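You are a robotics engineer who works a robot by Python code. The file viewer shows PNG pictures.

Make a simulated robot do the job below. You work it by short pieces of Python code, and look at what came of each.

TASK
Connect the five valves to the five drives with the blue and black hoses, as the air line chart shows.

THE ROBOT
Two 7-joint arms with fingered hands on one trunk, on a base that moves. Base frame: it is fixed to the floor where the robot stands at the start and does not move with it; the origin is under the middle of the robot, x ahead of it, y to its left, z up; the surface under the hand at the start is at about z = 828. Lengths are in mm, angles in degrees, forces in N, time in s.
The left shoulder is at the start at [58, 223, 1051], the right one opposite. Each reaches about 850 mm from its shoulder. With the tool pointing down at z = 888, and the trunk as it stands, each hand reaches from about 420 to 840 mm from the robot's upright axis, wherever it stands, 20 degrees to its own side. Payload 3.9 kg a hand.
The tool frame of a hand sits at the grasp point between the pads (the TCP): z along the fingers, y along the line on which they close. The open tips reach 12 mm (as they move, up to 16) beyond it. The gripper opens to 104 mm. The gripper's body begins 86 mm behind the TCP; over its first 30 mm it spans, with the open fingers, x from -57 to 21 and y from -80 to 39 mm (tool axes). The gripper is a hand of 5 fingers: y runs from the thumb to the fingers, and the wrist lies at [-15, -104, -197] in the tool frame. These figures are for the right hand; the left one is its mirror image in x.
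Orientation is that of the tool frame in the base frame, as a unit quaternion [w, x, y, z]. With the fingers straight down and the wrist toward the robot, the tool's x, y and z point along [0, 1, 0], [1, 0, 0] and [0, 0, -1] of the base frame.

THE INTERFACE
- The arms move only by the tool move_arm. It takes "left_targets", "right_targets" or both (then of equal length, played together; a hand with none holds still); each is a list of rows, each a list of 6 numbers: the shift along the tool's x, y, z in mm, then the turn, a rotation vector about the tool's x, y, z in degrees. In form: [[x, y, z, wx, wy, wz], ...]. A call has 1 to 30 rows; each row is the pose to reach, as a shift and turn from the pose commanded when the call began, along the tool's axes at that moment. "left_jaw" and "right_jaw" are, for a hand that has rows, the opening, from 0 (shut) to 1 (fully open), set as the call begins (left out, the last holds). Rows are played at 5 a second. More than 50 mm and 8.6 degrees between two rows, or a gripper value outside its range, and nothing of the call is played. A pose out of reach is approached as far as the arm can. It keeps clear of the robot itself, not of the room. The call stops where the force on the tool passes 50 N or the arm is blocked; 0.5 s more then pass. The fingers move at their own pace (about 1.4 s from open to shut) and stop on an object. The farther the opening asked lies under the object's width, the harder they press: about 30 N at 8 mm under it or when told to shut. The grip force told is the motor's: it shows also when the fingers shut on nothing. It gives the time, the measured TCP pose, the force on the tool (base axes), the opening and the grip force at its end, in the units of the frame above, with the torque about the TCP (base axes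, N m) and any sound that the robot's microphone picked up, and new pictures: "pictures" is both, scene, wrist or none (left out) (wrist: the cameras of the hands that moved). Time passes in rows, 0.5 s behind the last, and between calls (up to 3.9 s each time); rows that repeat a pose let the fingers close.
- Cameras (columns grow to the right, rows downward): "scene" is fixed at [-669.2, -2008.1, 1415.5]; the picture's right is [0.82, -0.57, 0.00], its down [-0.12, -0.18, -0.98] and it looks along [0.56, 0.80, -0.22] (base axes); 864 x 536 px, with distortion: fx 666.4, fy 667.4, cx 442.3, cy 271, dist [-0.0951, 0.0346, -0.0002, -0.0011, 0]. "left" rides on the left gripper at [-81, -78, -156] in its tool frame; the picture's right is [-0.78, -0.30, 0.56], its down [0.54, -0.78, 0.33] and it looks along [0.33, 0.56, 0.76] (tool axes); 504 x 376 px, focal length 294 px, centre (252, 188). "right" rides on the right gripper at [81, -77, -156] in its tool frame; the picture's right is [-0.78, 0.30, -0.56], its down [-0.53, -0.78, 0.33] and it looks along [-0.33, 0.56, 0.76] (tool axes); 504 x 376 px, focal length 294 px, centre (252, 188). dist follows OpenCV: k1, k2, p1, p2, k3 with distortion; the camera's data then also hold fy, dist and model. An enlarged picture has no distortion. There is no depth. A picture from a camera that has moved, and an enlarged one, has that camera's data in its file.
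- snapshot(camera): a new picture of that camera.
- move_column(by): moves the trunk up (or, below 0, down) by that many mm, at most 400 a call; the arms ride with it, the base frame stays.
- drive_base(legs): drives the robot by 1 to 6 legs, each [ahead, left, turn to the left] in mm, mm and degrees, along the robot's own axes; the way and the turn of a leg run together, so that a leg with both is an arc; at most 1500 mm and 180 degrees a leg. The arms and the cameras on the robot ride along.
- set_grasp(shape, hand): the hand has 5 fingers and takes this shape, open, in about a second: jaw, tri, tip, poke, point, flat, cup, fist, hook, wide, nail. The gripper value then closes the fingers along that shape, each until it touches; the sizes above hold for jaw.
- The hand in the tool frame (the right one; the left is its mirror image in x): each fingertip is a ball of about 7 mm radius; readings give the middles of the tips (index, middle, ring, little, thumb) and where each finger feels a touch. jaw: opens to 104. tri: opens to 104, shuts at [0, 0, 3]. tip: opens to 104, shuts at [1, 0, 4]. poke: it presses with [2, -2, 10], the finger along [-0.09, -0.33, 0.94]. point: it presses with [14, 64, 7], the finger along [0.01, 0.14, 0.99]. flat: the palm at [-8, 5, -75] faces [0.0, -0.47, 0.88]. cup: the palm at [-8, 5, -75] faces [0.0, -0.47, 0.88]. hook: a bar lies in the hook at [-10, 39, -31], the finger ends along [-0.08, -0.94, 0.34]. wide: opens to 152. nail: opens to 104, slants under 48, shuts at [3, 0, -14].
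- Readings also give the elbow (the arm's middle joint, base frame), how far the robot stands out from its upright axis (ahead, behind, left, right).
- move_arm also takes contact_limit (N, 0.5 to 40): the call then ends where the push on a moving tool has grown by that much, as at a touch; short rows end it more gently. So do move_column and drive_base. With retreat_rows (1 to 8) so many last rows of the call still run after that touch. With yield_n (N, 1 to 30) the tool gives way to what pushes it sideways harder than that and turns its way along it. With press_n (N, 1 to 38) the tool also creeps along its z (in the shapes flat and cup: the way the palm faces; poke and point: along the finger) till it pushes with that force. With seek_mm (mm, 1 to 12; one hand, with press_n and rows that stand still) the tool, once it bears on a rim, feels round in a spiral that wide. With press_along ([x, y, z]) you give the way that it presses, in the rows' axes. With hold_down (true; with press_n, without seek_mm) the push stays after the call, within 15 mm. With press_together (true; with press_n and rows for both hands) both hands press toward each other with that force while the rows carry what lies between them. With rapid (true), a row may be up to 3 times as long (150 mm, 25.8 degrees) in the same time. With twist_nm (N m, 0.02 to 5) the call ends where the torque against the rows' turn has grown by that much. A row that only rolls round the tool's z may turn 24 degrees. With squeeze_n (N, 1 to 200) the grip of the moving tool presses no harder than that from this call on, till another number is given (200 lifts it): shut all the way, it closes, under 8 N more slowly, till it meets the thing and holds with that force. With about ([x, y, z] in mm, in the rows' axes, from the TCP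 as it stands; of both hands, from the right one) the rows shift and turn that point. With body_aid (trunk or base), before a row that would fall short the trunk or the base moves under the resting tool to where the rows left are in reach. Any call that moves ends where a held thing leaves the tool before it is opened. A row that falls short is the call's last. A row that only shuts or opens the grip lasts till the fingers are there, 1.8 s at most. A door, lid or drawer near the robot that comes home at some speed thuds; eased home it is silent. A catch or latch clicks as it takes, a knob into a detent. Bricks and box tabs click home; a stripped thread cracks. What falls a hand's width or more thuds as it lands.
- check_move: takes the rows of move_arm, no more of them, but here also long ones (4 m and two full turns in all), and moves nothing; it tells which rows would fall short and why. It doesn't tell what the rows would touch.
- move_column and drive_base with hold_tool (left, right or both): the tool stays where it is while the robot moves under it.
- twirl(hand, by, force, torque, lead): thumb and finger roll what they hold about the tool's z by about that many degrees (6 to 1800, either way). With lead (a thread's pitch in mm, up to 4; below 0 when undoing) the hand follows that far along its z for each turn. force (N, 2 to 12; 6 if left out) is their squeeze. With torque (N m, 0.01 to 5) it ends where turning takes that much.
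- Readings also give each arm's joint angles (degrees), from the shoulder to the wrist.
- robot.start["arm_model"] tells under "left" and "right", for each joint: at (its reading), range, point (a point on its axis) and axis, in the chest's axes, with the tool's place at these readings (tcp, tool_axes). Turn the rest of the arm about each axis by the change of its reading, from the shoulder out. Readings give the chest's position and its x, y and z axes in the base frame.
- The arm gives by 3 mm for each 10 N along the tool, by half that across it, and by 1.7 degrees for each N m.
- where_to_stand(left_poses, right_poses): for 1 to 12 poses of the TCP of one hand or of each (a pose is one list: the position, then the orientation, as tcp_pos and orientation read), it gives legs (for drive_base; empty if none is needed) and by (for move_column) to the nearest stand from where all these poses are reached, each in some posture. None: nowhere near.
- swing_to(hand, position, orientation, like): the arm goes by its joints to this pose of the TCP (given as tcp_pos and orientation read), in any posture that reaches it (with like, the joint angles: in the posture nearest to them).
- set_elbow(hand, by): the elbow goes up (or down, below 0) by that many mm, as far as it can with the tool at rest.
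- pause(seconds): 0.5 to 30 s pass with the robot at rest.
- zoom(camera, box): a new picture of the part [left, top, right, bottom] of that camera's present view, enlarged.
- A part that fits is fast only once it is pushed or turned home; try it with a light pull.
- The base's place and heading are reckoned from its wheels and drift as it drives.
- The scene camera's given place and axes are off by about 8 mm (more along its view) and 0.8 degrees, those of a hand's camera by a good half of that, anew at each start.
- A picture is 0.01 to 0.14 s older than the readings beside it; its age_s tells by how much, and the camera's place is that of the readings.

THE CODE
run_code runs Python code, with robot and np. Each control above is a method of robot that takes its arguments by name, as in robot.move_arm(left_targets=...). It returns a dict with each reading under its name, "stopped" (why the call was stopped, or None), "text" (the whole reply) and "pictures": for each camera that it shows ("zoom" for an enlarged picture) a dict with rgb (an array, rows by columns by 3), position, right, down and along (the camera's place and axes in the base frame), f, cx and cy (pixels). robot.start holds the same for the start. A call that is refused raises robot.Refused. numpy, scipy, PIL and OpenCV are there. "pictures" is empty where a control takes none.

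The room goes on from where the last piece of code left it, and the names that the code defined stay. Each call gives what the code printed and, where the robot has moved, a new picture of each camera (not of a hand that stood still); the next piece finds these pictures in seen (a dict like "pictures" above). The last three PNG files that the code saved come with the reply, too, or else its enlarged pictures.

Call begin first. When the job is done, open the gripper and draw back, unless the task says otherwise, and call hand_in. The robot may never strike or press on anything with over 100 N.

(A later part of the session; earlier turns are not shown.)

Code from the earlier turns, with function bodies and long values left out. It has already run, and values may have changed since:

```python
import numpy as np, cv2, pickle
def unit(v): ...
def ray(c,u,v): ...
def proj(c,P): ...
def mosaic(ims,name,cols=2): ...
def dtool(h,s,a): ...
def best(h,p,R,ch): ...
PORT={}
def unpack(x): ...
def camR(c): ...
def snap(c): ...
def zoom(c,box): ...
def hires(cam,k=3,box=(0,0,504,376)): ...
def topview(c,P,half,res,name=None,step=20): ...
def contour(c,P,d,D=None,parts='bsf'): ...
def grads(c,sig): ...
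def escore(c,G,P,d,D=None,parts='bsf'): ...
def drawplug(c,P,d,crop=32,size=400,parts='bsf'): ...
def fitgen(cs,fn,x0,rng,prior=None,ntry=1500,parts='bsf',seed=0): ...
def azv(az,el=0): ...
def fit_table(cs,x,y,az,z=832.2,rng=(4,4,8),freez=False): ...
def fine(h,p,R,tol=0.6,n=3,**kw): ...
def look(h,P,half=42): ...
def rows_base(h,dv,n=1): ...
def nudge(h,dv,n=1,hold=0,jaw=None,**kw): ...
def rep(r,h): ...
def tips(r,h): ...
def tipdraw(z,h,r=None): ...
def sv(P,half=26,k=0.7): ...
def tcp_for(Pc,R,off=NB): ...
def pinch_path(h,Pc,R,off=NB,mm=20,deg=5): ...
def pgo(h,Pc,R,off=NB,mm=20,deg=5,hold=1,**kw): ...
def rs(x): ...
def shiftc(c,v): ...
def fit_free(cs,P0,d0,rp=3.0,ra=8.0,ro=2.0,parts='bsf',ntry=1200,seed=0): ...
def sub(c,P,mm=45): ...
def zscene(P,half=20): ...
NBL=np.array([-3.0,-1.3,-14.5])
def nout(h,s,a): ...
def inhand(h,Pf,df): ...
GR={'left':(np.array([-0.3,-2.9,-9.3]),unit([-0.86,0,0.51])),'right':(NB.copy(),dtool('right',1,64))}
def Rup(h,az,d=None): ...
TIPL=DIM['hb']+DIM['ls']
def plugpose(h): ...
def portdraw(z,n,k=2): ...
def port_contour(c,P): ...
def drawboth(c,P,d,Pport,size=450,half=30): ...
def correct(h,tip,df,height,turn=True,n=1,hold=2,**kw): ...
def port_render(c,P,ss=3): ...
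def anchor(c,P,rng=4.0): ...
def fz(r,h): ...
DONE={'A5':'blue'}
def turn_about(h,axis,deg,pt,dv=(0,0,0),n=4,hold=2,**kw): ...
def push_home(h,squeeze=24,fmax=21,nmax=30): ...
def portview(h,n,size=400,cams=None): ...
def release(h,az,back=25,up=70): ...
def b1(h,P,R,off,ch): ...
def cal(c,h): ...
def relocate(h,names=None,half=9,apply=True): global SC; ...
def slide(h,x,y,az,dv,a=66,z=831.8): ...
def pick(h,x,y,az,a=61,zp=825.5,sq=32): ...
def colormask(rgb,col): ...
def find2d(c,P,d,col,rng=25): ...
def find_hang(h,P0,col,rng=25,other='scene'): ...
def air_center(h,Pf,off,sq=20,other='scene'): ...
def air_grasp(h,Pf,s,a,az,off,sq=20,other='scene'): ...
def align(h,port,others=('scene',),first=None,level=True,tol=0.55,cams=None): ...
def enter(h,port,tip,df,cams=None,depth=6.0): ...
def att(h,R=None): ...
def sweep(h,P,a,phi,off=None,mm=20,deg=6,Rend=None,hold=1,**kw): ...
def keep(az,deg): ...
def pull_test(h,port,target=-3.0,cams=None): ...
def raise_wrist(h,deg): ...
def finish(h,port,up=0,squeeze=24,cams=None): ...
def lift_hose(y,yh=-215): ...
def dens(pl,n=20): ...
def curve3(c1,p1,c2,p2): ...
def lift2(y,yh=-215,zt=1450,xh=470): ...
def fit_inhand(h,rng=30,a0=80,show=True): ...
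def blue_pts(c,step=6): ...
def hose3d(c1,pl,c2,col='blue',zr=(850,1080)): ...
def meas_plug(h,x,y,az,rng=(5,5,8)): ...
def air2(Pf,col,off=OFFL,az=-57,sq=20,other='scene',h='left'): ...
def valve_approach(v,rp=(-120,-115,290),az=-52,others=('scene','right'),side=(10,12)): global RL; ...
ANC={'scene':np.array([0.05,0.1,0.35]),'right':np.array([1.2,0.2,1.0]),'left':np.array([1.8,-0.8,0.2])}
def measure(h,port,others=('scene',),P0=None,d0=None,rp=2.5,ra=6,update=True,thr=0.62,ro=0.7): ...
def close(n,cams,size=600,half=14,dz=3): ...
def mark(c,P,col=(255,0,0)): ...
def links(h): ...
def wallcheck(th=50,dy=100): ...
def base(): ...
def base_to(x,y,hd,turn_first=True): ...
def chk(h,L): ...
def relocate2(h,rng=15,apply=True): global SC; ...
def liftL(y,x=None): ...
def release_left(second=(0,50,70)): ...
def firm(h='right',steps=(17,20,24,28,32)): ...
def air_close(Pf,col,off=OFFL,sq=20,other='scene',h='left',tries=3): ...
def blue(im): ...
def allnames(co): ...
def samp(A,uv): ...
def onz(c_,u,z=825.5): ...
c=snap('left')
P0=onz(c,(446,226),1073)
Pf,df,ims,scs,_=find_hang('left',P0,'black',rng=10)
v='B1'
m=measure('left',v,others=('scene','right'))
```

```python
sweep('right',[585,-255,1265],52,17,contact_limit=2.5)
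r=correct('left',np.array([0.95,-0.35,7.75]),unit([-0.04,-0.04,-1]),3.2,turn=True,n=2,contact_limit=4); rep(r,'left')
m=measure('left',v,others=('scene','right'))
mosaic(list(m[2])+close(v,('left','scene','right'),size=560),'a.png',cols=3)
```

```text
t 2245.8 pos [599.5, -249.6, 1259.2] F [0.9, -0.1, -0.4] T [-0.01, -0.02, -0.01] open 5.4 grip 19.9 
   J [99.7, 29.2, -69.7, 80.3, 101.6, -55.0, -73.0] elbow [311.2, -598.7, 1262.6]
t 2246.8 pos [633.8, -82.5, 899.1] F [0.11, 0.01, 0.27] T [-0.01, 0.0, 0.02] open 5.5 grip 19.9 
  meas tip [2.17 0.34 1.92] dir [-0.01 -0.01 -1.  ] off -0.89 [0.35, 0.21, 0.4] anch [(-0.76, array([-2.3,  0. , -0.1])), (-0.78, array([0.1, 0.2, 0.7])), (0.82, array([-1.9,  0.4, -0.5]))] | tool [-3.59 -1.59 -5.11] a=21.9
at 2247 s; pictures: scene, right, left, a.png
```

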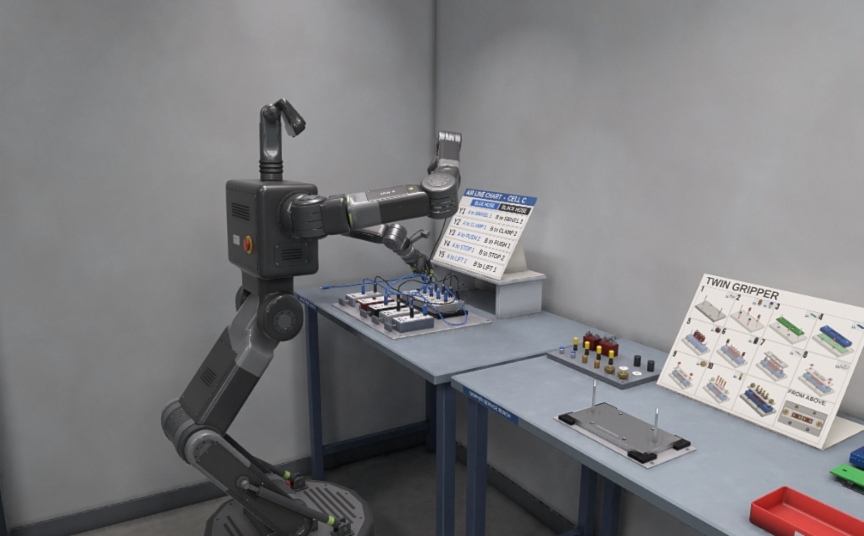

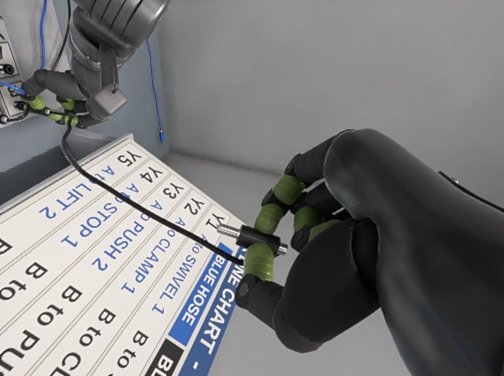

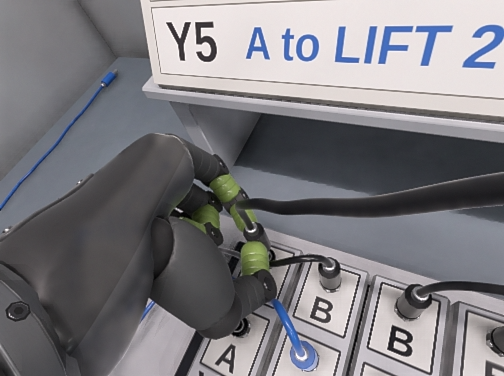

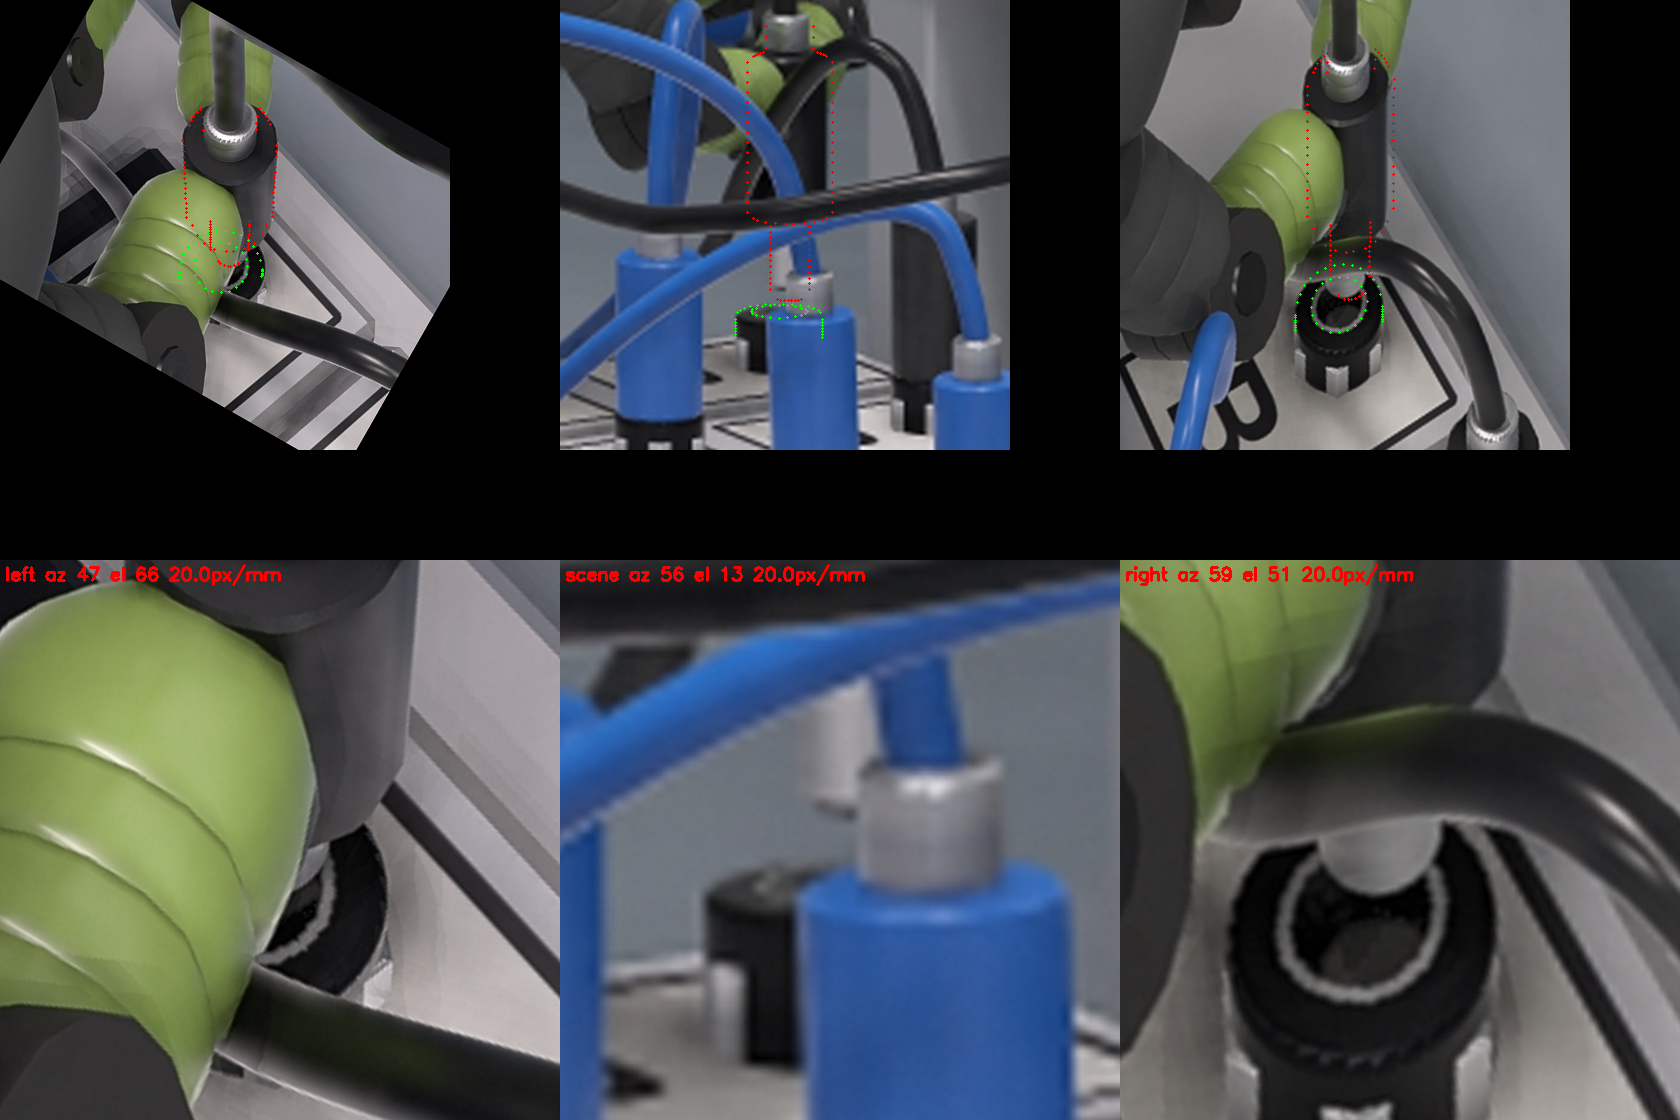

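```python
r=nudge('left',[-0.95,0.4,-1.8],n=2,hold=2,contact_limit=3); rep(r,'left')
mosaic(close(v,('left','scene','right'),size=560),'b.png',cols=3)
```

```text
t 2247.9 pos [632.3, -81.5, 897.2] F [0.14, 0.48, 0.73] T [-0.04, 0.02, 0.02] open 5.5 grip 20.0
at 2248 s; pictures: scene, b.png
```

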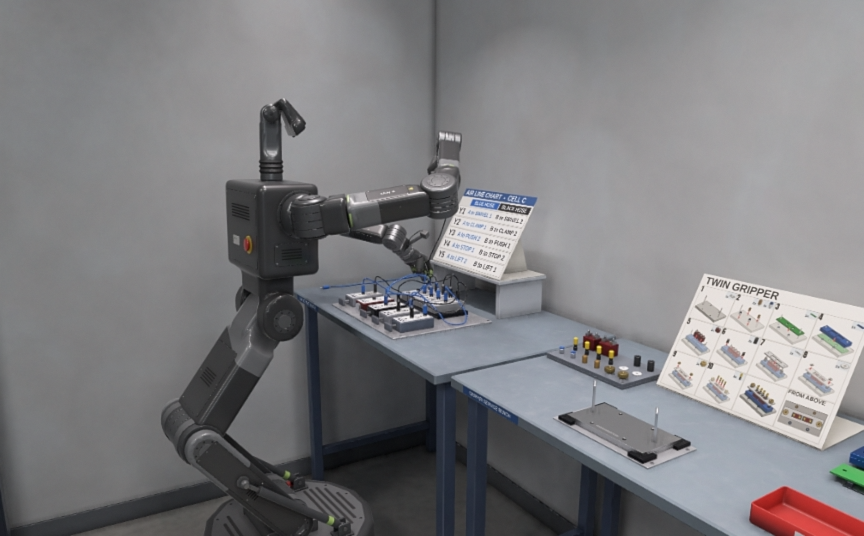

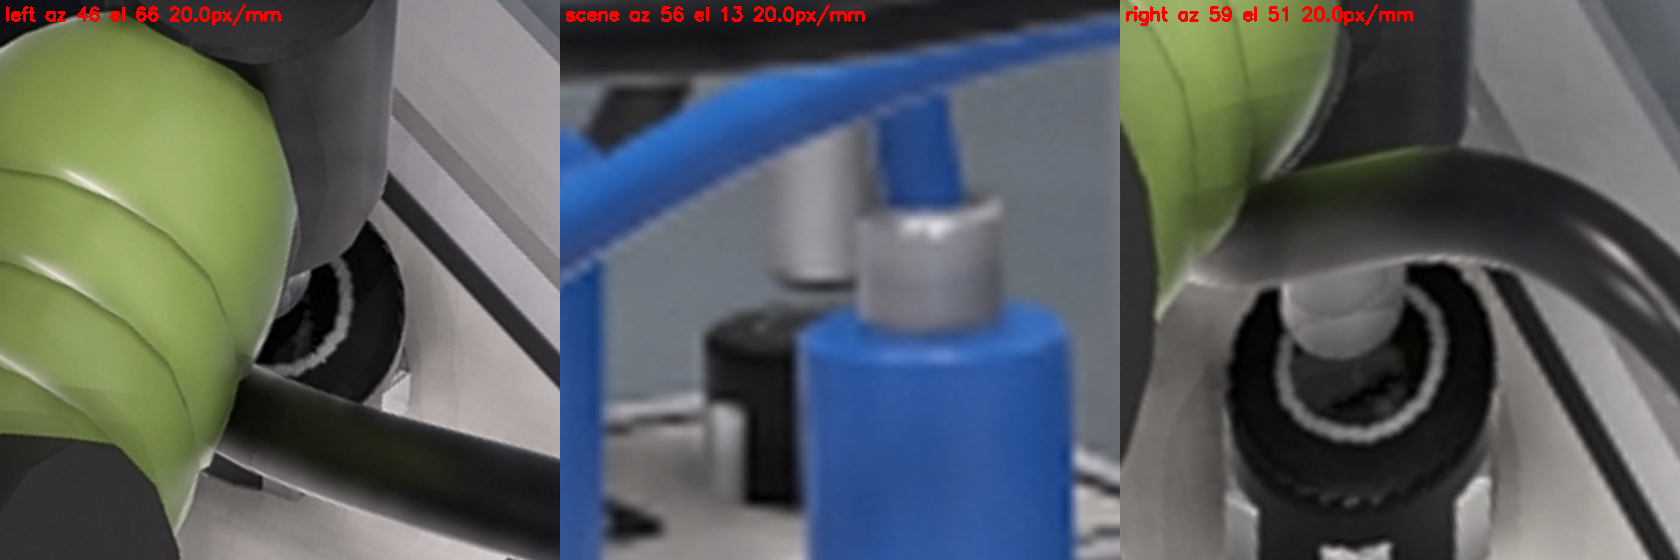

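```python
r=enter('left',v,np.array([-0.35,0.6,2.4]),unit([0.0,0.0,-1]),cams=('scene','right'))
mosaic(close(v,('left','scene','right'),size=560,half=18,dz=6),'b.png',cols=3)
```

```text
enter -0.4:0.6,-0.1,0.5 | 1.6:0.7,-0.1,0.8 | 3.6:-0.2,-0.1,1.5 | 5.6:-0.3,0.5,3.4 | 6.0:0.1,0.3,4.0
   tips [-3.8, 8.9, -14.0] [-3.1, -12.7, -15.0] touch [[-4.1, 5.0, -9.1], None, None, None, [-5.8, -8.1, -10.9]]
at 2251 s; pictures: scene, left, b.png
```

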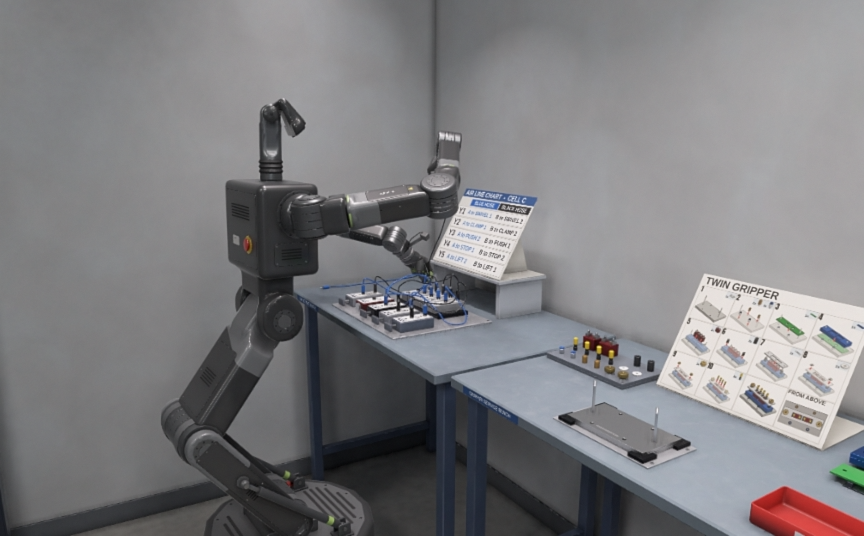

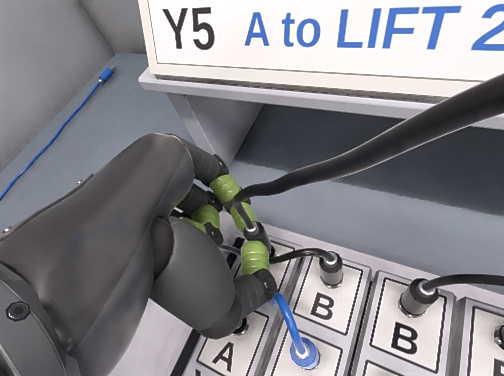

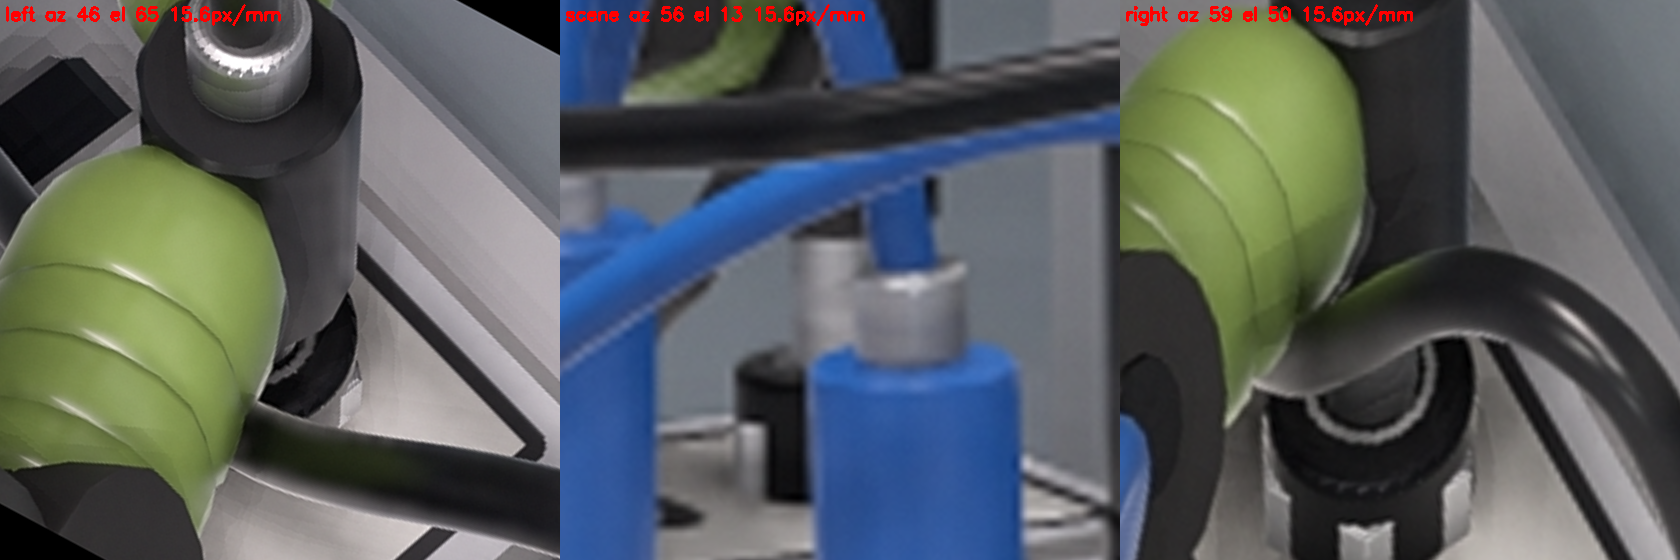

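```python
nudge('right',[0,0,-10],n=1)
s=push_home('left',22); print(s)
mosaic(close(v,('left','scene','right'),size=560,half=18,dz=6),'b.png',cols=3)
```

```text
push 889.4/0.4,-0.3,4.0/5.3 | 888.9/0.2,-0.2,4.8/5.3 | 888.1/-1.0,-0.1,7.2/5.4 | 888.1/-0.6,-0.2,8.7/5.3 | 886.1/-1.1,0.2,11.6/5.3 | 885.9/-0.7,0.6,12.3/5.3 | 881.3/0.1,0.8,12.4/5.8 | 881.0/-0.2,0.5,10.7/5.7 | heard: snap | 880.3/-0.5,-0.5,11.3/5.7 | 880.1/-1.1,-0.2,13.3/5.8
   tips [-3.2, 9.2, -12.4] [-3.0, -12.1, -15.2] touch [[-4.4, 5.1, -8.3], None, None, None, [-4.8, -7.3, -9.4]]
True
at 2260 s; pictures: scene, right, left, b.png
```

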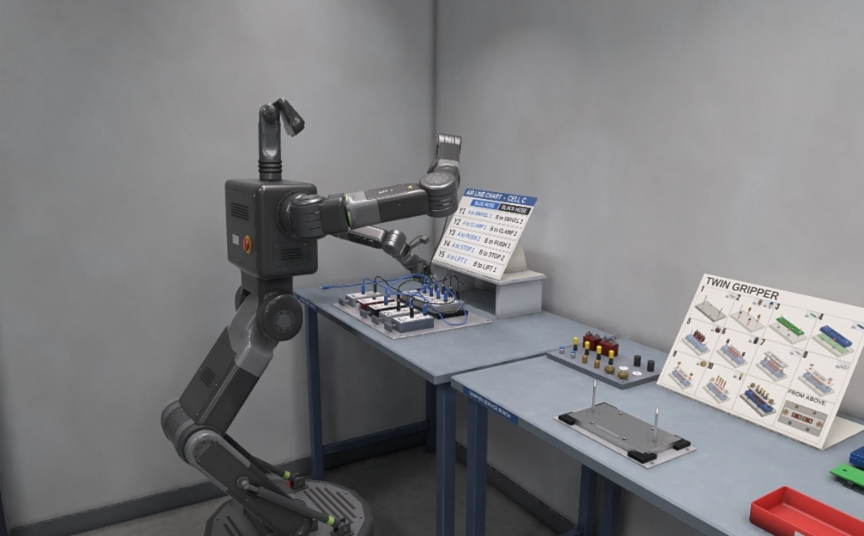

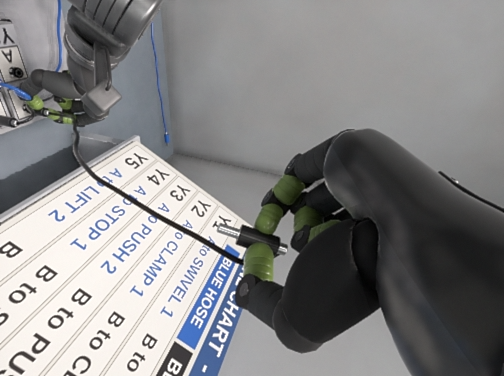

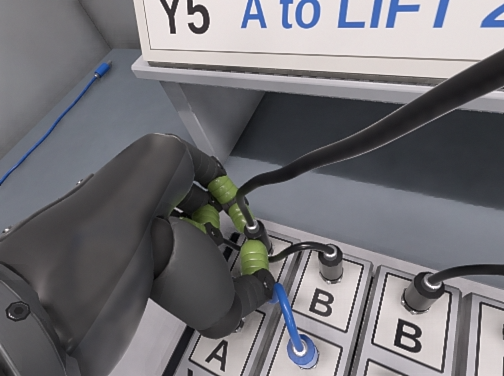

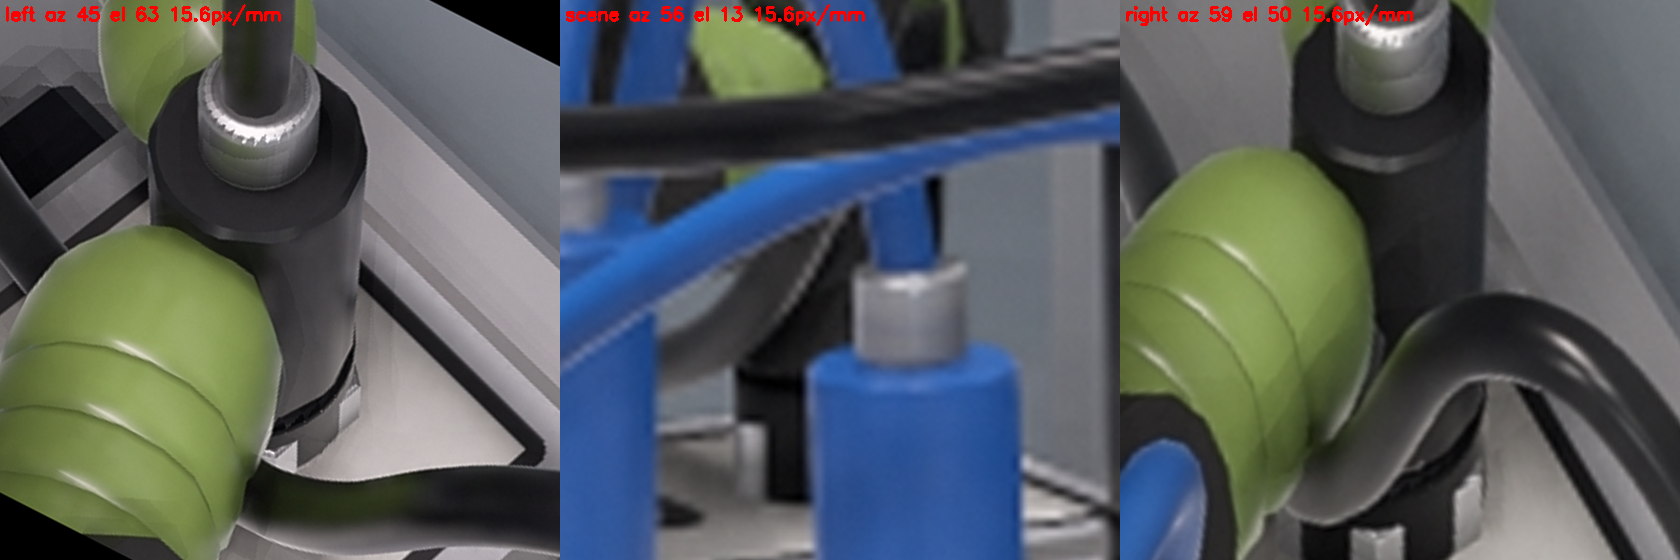

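```python
DONE[v]='black'
release_left(second=(0,35,80))
sweep('left',[560,40,1060],0,40,off=NBL,contact_limit=4)
sweep('right',[480,-200,1190],55,15)
sweep('left',[490,70,1010],57,-60,off=NBL,jaw=0.3)
print(np.round(links('left')))
t,im=fit_inhand('right',a0=60)
mosaic([im,snap('left')['rgb'],zscene([540,-80,920],50)['rgb'],look('left',PORT['SWIVEL2']+[0,0,20],70)['rgb']],'a.png',cols=2)
```

```text
t 2261.0 pos [631.7, -82.2, 880.7] F [1.01, -0.16, 4.5] T [-0.08, 0.04, 0.0] open 4.7 grip 22.4 
t 2263.2 pos [630.2, -77.5, 886.7] F [0.5, -0.5, 0.9] T [0.01, 0.0, 0.01] open 17.9 grip 0.0 
t 2264.5 pos [629.3, -58.0, 896.4] F [0.3, -0.5, 0.0] T [0.0, 0.05, -0.01] open 18.0 grip 0.0 
t 2268.4 pos [632.4, -21.2, 976.9] F [-0.2, -0.3, -0.2] T [0.02, 0.0, 0.03] open 18.0 grip 0.1 
t 2273.4 pos [560.8, 38.4, 1044.6] F [-0.3, 0.2, -0.1] T [-0.01, 0.02, -0.02] open 18.0 grip 0.1 
   J [87.8, 53.6, -79.1, 80.4, 102.0, -64.0, -26.2] elbow [222.1, 241.7, 1205.3]
t 2276.0 pos [492.0, -195.7, 1185.3] F [0.4, 0.0, 1.2] T [0.0, 0.0, -0.01] open 5.4 grip 20.0 
   J [99.8, 34.6, -81.6, 112.1, 72.6, -42.1, -34.3] elbow [294.1, -626.7, 1257.6]
t 2281.1 pos [495.5, 59.2, 1006.3] F [-0.3, -0.4, 0.9] T [0.01, -0.01, 0.0] open 31.3 grip 0.1 
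   J [66.6, 54.4, -62.0, 61.3, 138.3, -98.2, -162.8] elbow [204.5, 244.8, 1133.7]
[[  15.  -10. 1208.]
 [ 204.  247. 1131.]
 [ 507.  249. 1125.]
 [ 496.   59. 1006.]
 [ 477.  250. 1022.]]
  inhand [  4.73  -1.89 -11.1   65.36  -1.25] 0.36
at 2281 s; pictures: scene, right, left, a.png
```

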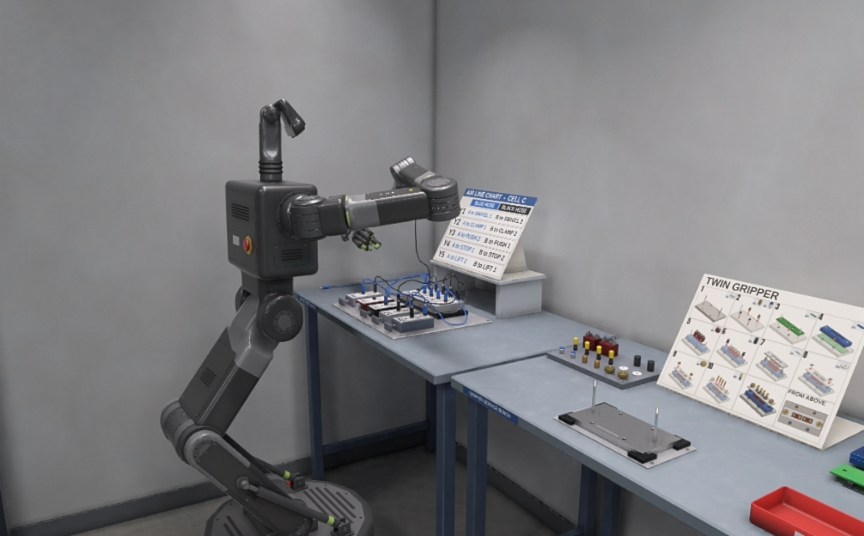

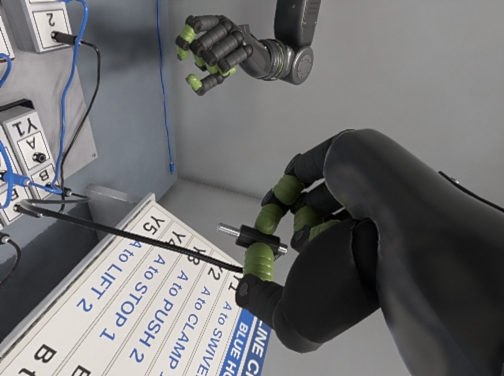

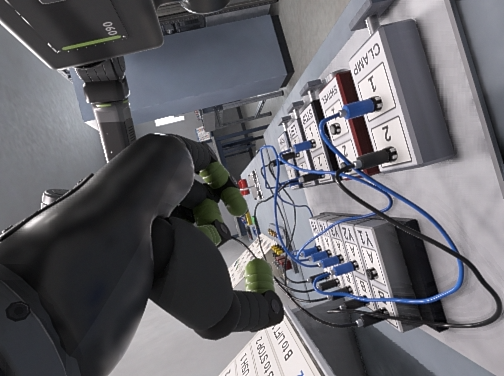

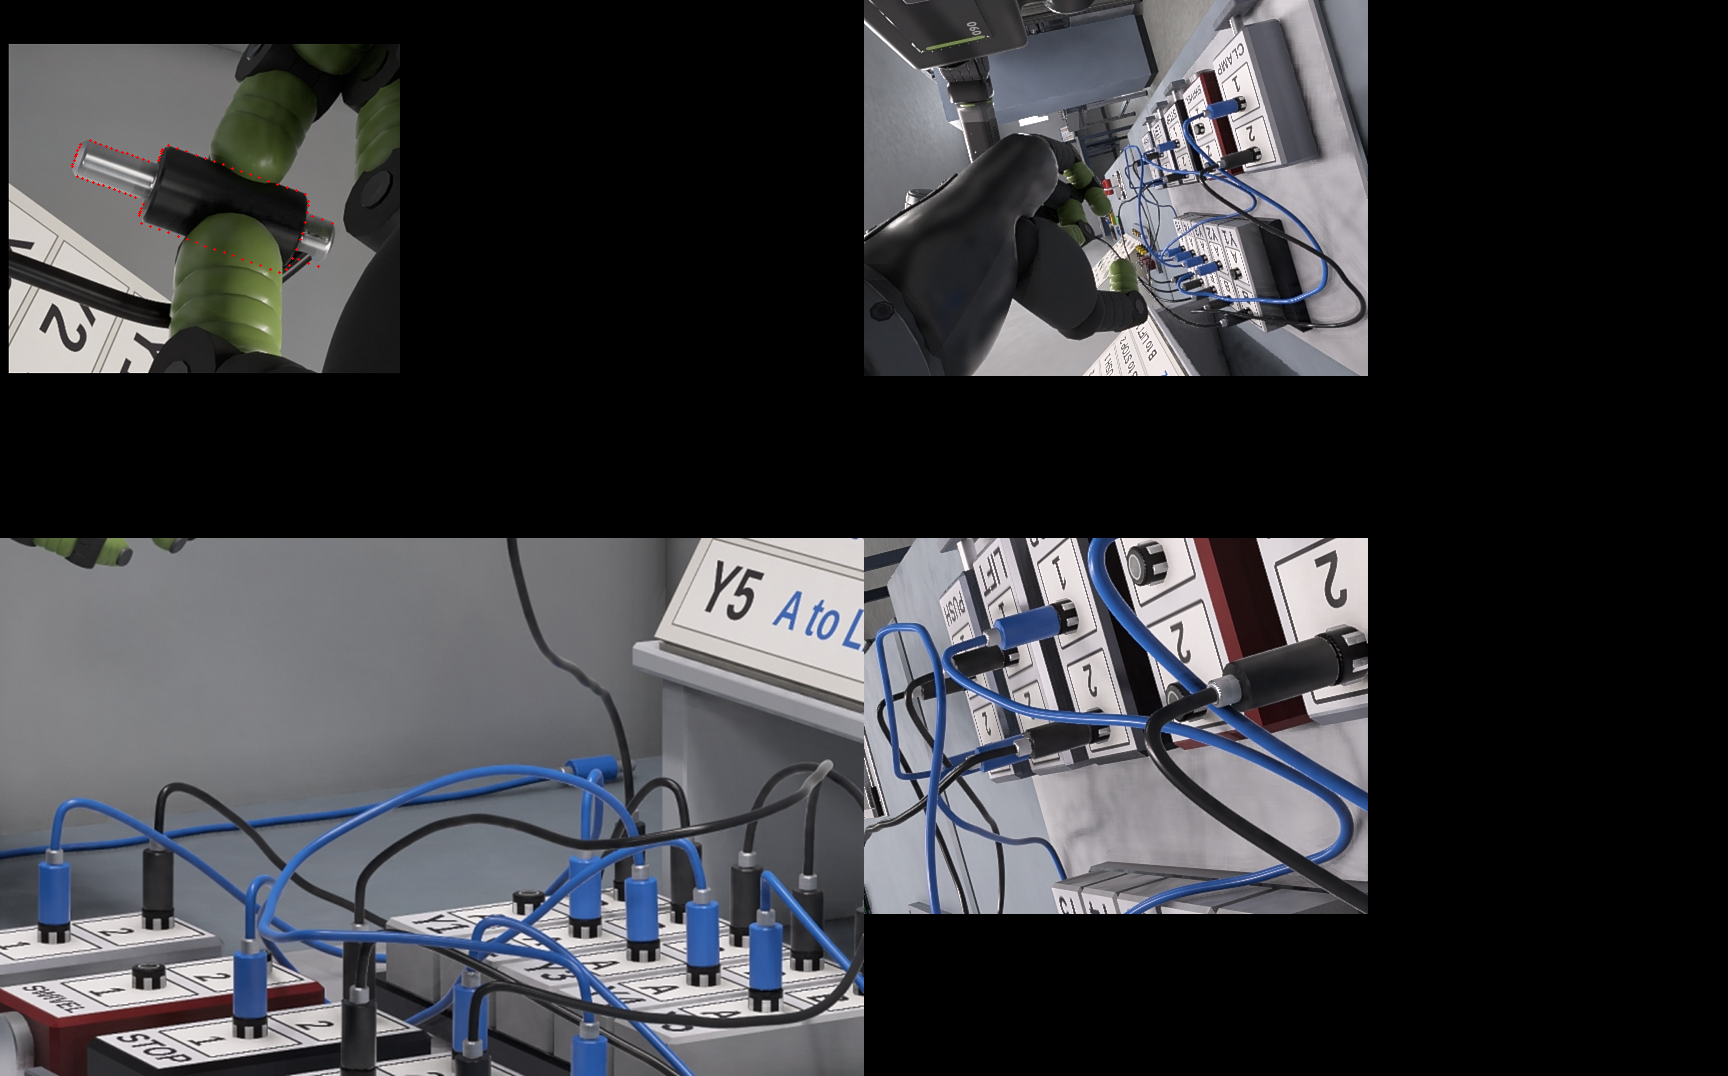

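```python
p='SWIVEL2'
GR['right']=(np.array(t[:3]),unit(dtool('right',1,t[3])))
o=GR['right'][0]
sweep('left',[425,75,995],57,-57,off=NBL,jaw=0.3)
sweep('right',[425,-120,1080],62,0,off=o,contact_limit=4)
r=sweep('right',PORT[p]+[-28,0,TIPL+85],65,-6,off=o,contact_limit=4)
print(r['right_elbow'])
mosaic([snap('right')['rgb'],snap('left')['rgb'],zscene([520,-80,930],50)['rgb'],look('left',PORT['SWIVEL2']+[0,0,20],70)['rgb']],'a.png',cols=2)
```

```text
t 2282.6 pos [432.0, 62.6, 989.2] F [0.0, -0.2, 0.1] T [0.0, -0.01, 0.03] open 31.3 grip 0.1 
   J [55.7, 68.0, -59.1, 81.9, 142.0, -86.7, -161.8] elbow [132.8, 286.1, 1139.0]
t 2289.1 pos [435.9, -118.7, 1080.8] F [-0.8, -0.2, -1.2] T [-0.01, -0.01, 0.01] open 5.4 grip 20.2 
   J [84.3, 14.2, -88.7, 121.5, 18.8, -70.0, 5.7] elbow [339.1, -516.9, 1175.6]
t 2294.1 pos [442.3, -77.6, 979.4] F [-0.4, 0.4, -0.5] T [0.01, -0.05, 0.08] open 5.1 grip 20.3 
   J [72.2, 4.1, -98.5, 108.5, -1.2, -72.9, 12.6] elbow [327.5, -461.1, 1099.1]
[327.5, -461.1, 1099.1]
at 2294 s; pictures: scene, right, left, a.png
```

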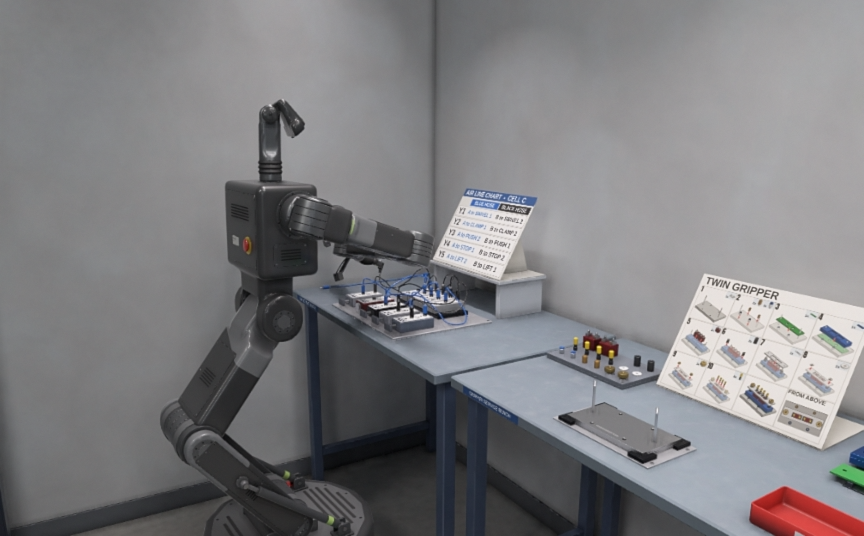

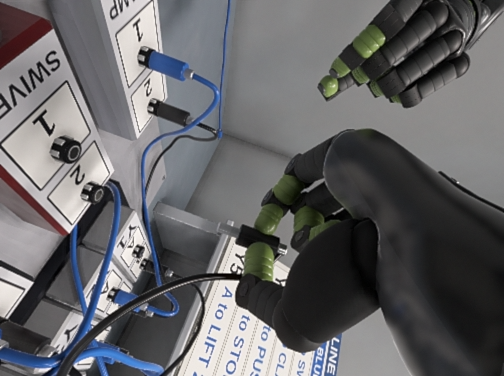

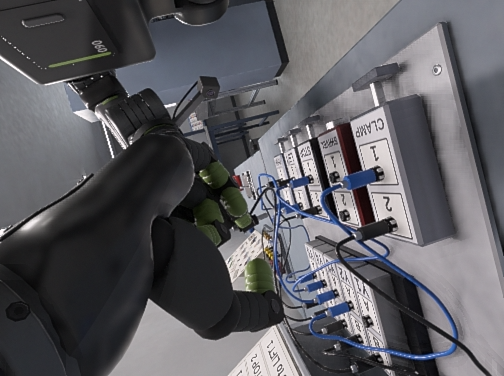

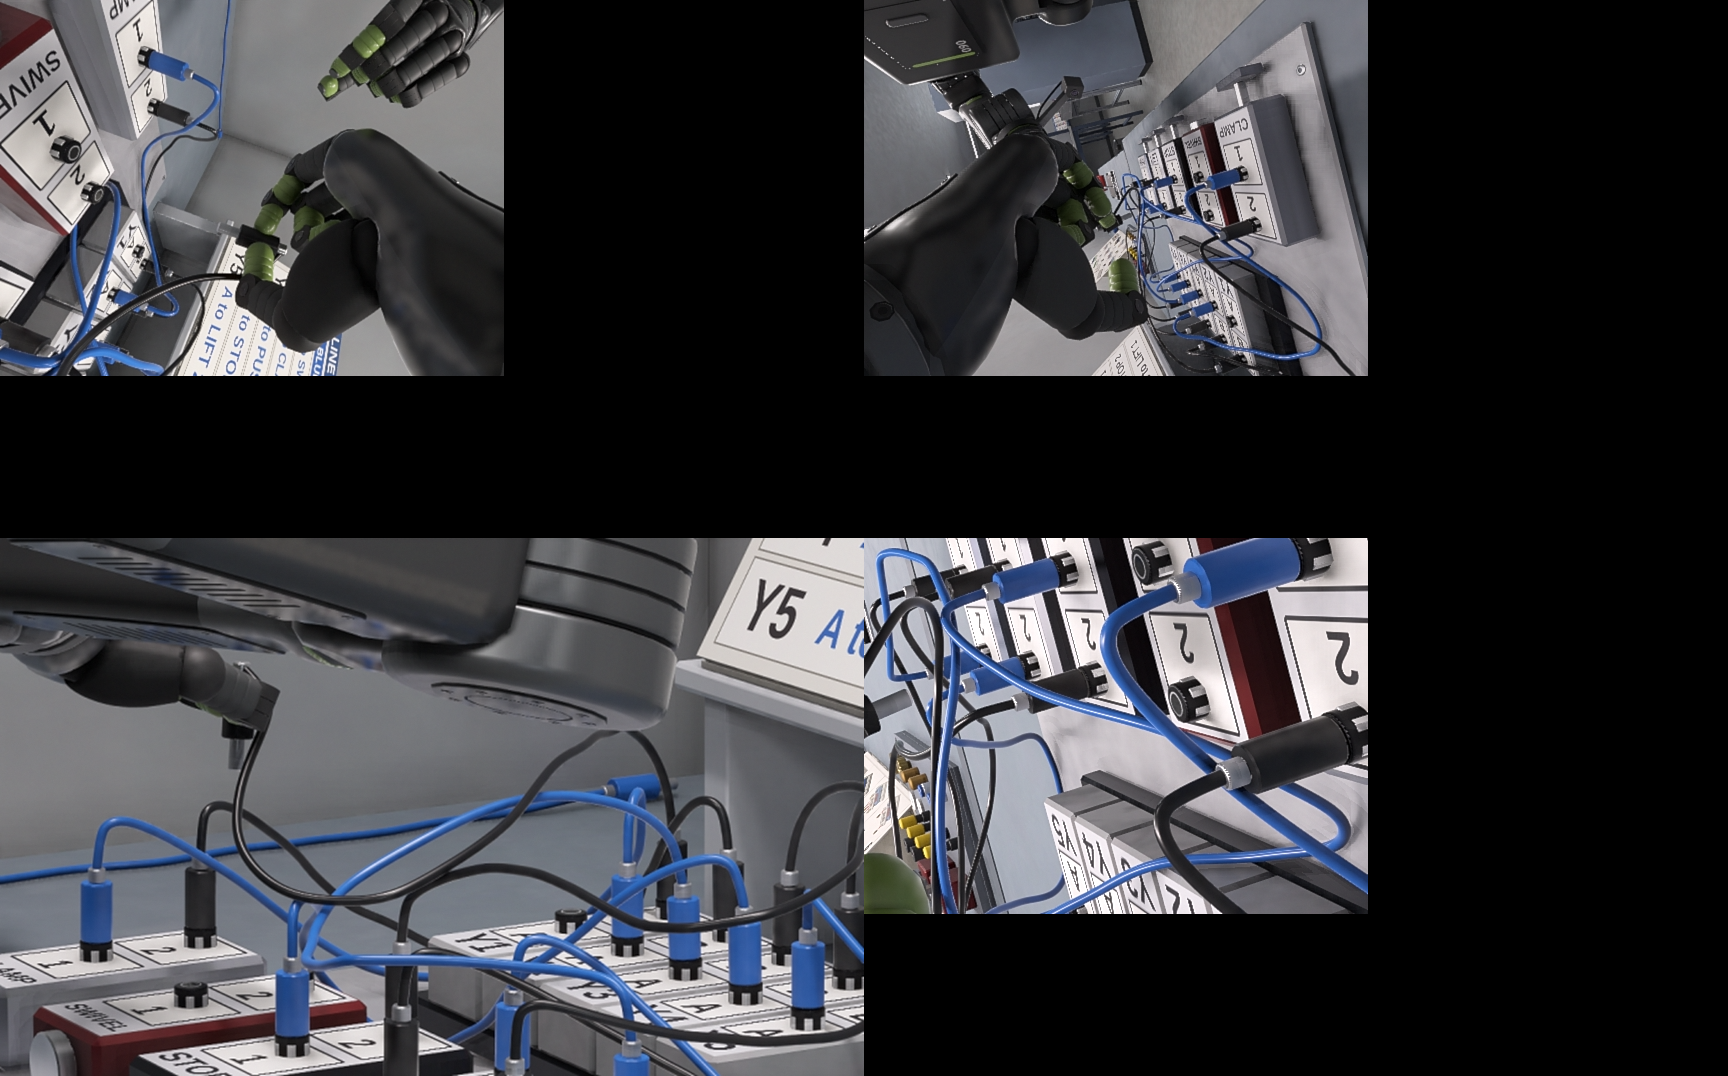

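```python
sweep('left',[412,75,985],57,-55,off=NBL,jaw=0.3)
r=sweep('right',PORT[p]+[-26,3,TIPL+14],65,-6,off=o,mm=8,contact_limit=3)
print(r['right_elbow'],r['right_touch'])
mosaic([snap('right')['rgb'],look('left',PORT['SWIVEL2']+[-10,0,15],60)['rgb'],zscene([470,-80,900],35)['rgb'],look('right',PORT['SWIVEL2']+[-10,0,15],110)['rgb']],'a.png',cols=2)
```

```text
t 2294.8 pos [417.5, 61.9, 978.2] F [-0.1, 0.7, 0.5] T [0.04, 0.03, 0.02] open 31.3 grip 0.1 
   J [51.2, 71.0, -57.5, 86.4, 142.8, -82.6, -162.3] elbow [116.7, 291.8, 1138.0]
t 2298.4 pos [442.9, -76.2, 907.8] F [0.0, -0.1, -0.5] T [0.01, 0.0, 0.03] open 5.1 grip 20.0 
   J [65.1, 3.5, -103.7, 101.0, -10.9, -67.7, 17.2] elbow [310.1, -457.9, 1059.3]
[310.1, -457.9, 1059.3] [[2.7, 3.6, -10.9], None, None, None, [2.9, -7.5, -11.6]]
at 2298 s; pictures: scene, right, left, a.png
```

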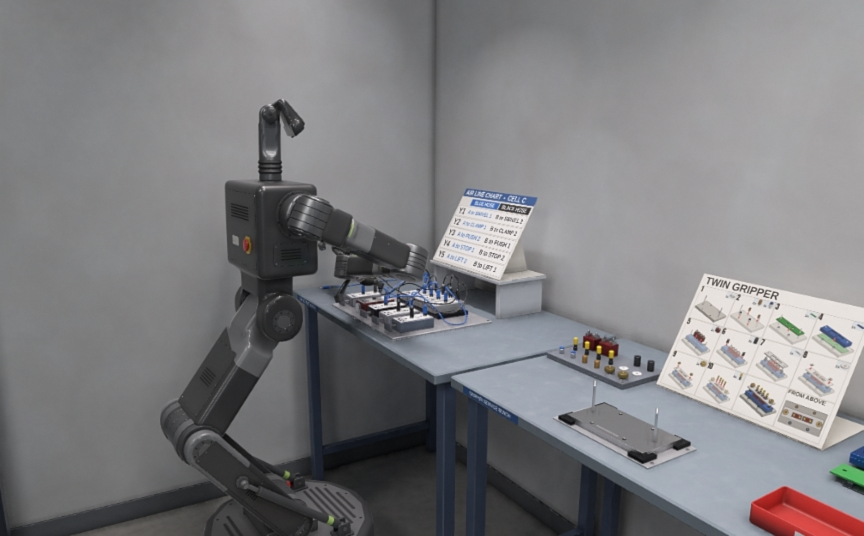

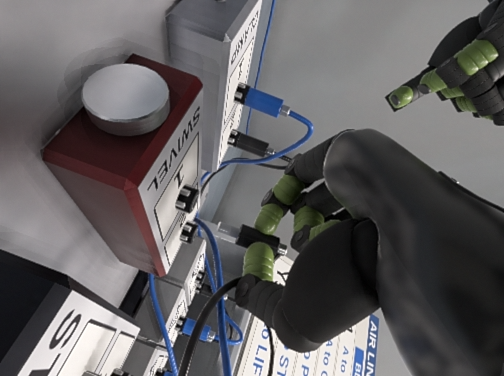

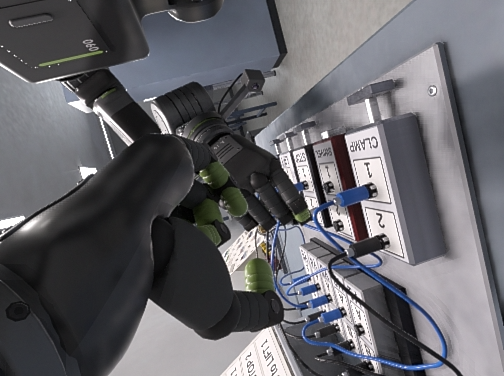

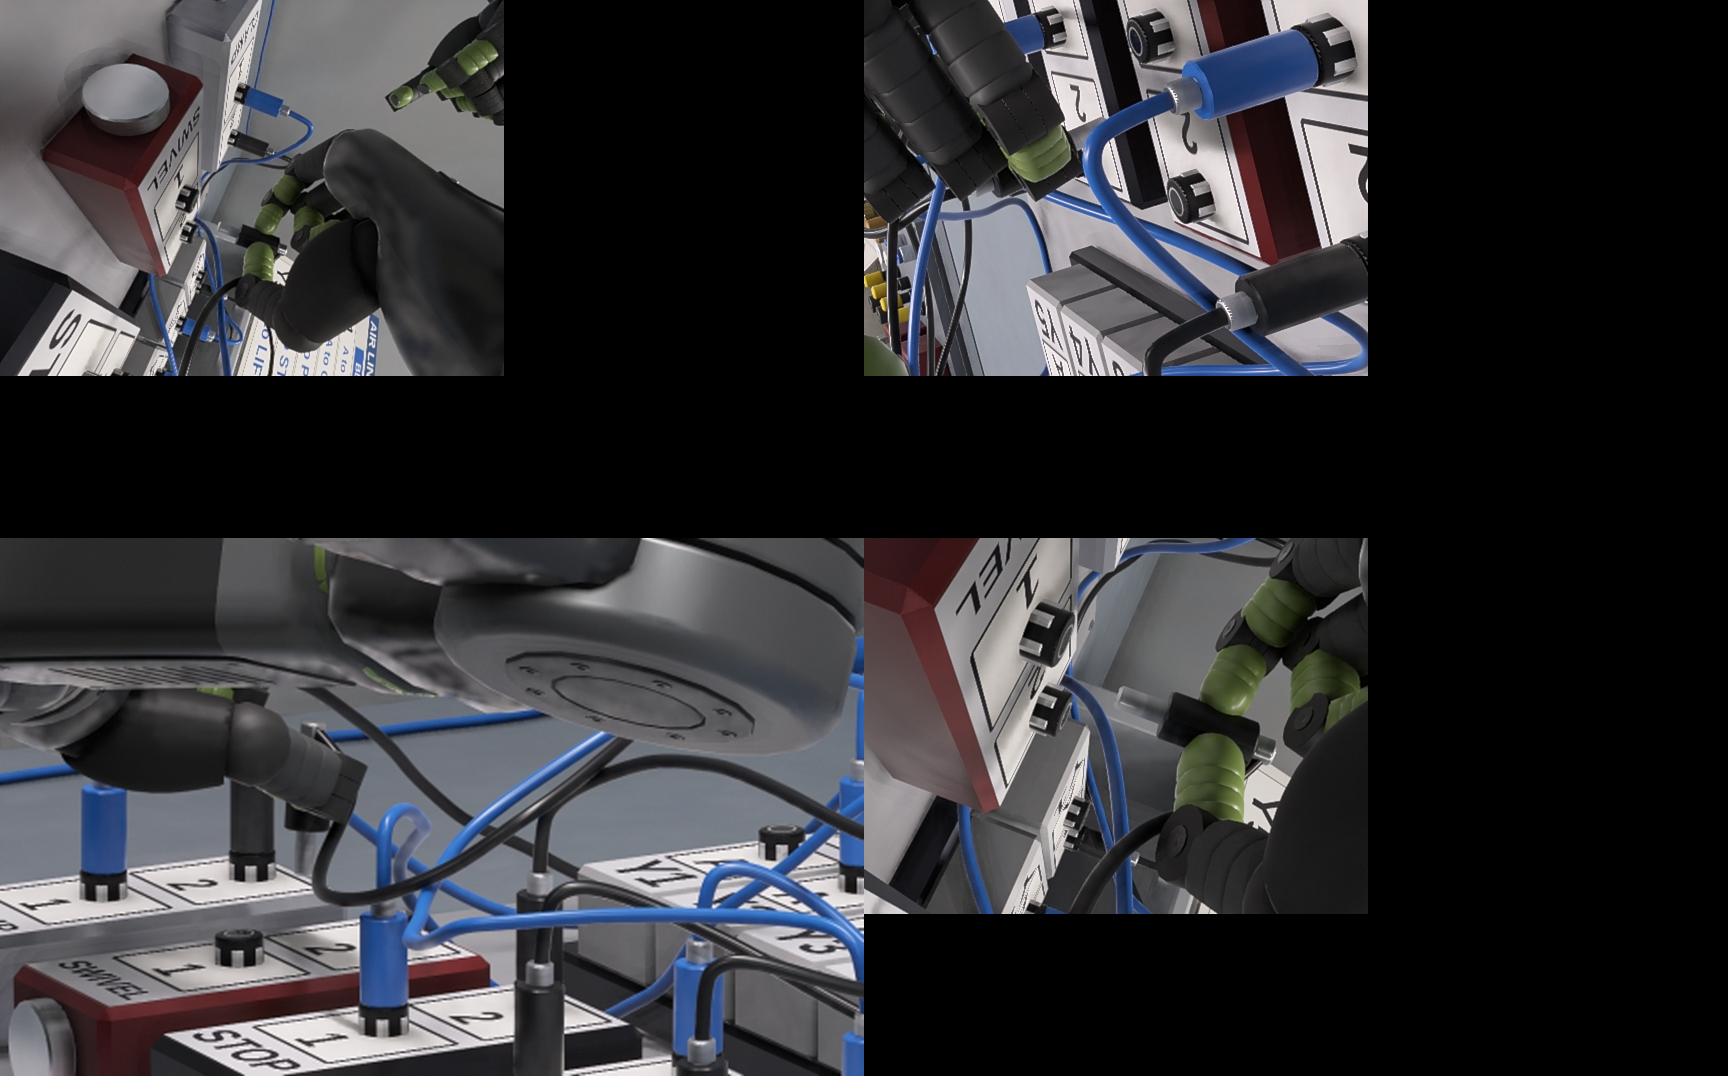

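```python
zs=zscene([470,-80,900],35); cr=snap('right')
pl=np.array([(340,825),(328,850),(319,880),(325,895),(345,899),(385,890),(430,875),(480,845),(540,800),(590,765),(625,740)],float)-[0,538]
pl=np.concatenate([np.linspace(a,b,12) for a,b in zip(pl[:-1],pl[1:])])
for u in [(232,286),(215,298),(202,318),(193,345),(187,372)]:
    o_,d_=ray(cr,*u); best=min(((np.linalg.norm(pl-proj(zs,o_+s_*d_),axis=1).min(),s_) for s_ in np.arange(60,260,1.0)))
    print(u,np.round(o_+best[1]*d_),round(best[0],1))
print(PORT['STOP1'],PORT['STOP2'])
mosaic([zscene([500,-130,930],45)['rgb'],zoom('right',[60,230,300,376])['rgb']],'a.png',cols=2)
```

```text
(232, 286) [511. -91. 906.] 1.1
(215, 298) [ 414. -116.  897.] 0.7
(202, 318) [ 447. -124.  894.] 1.1
(193, 345) [ 402. -137.  896.] 0.4
(187, 372) [ 418. -148.  897.] 0.1
[ 404.51 -163.85  870.32] [ 451.53 -166.73  870.33]
at 2298 s; pictures: a.png
```

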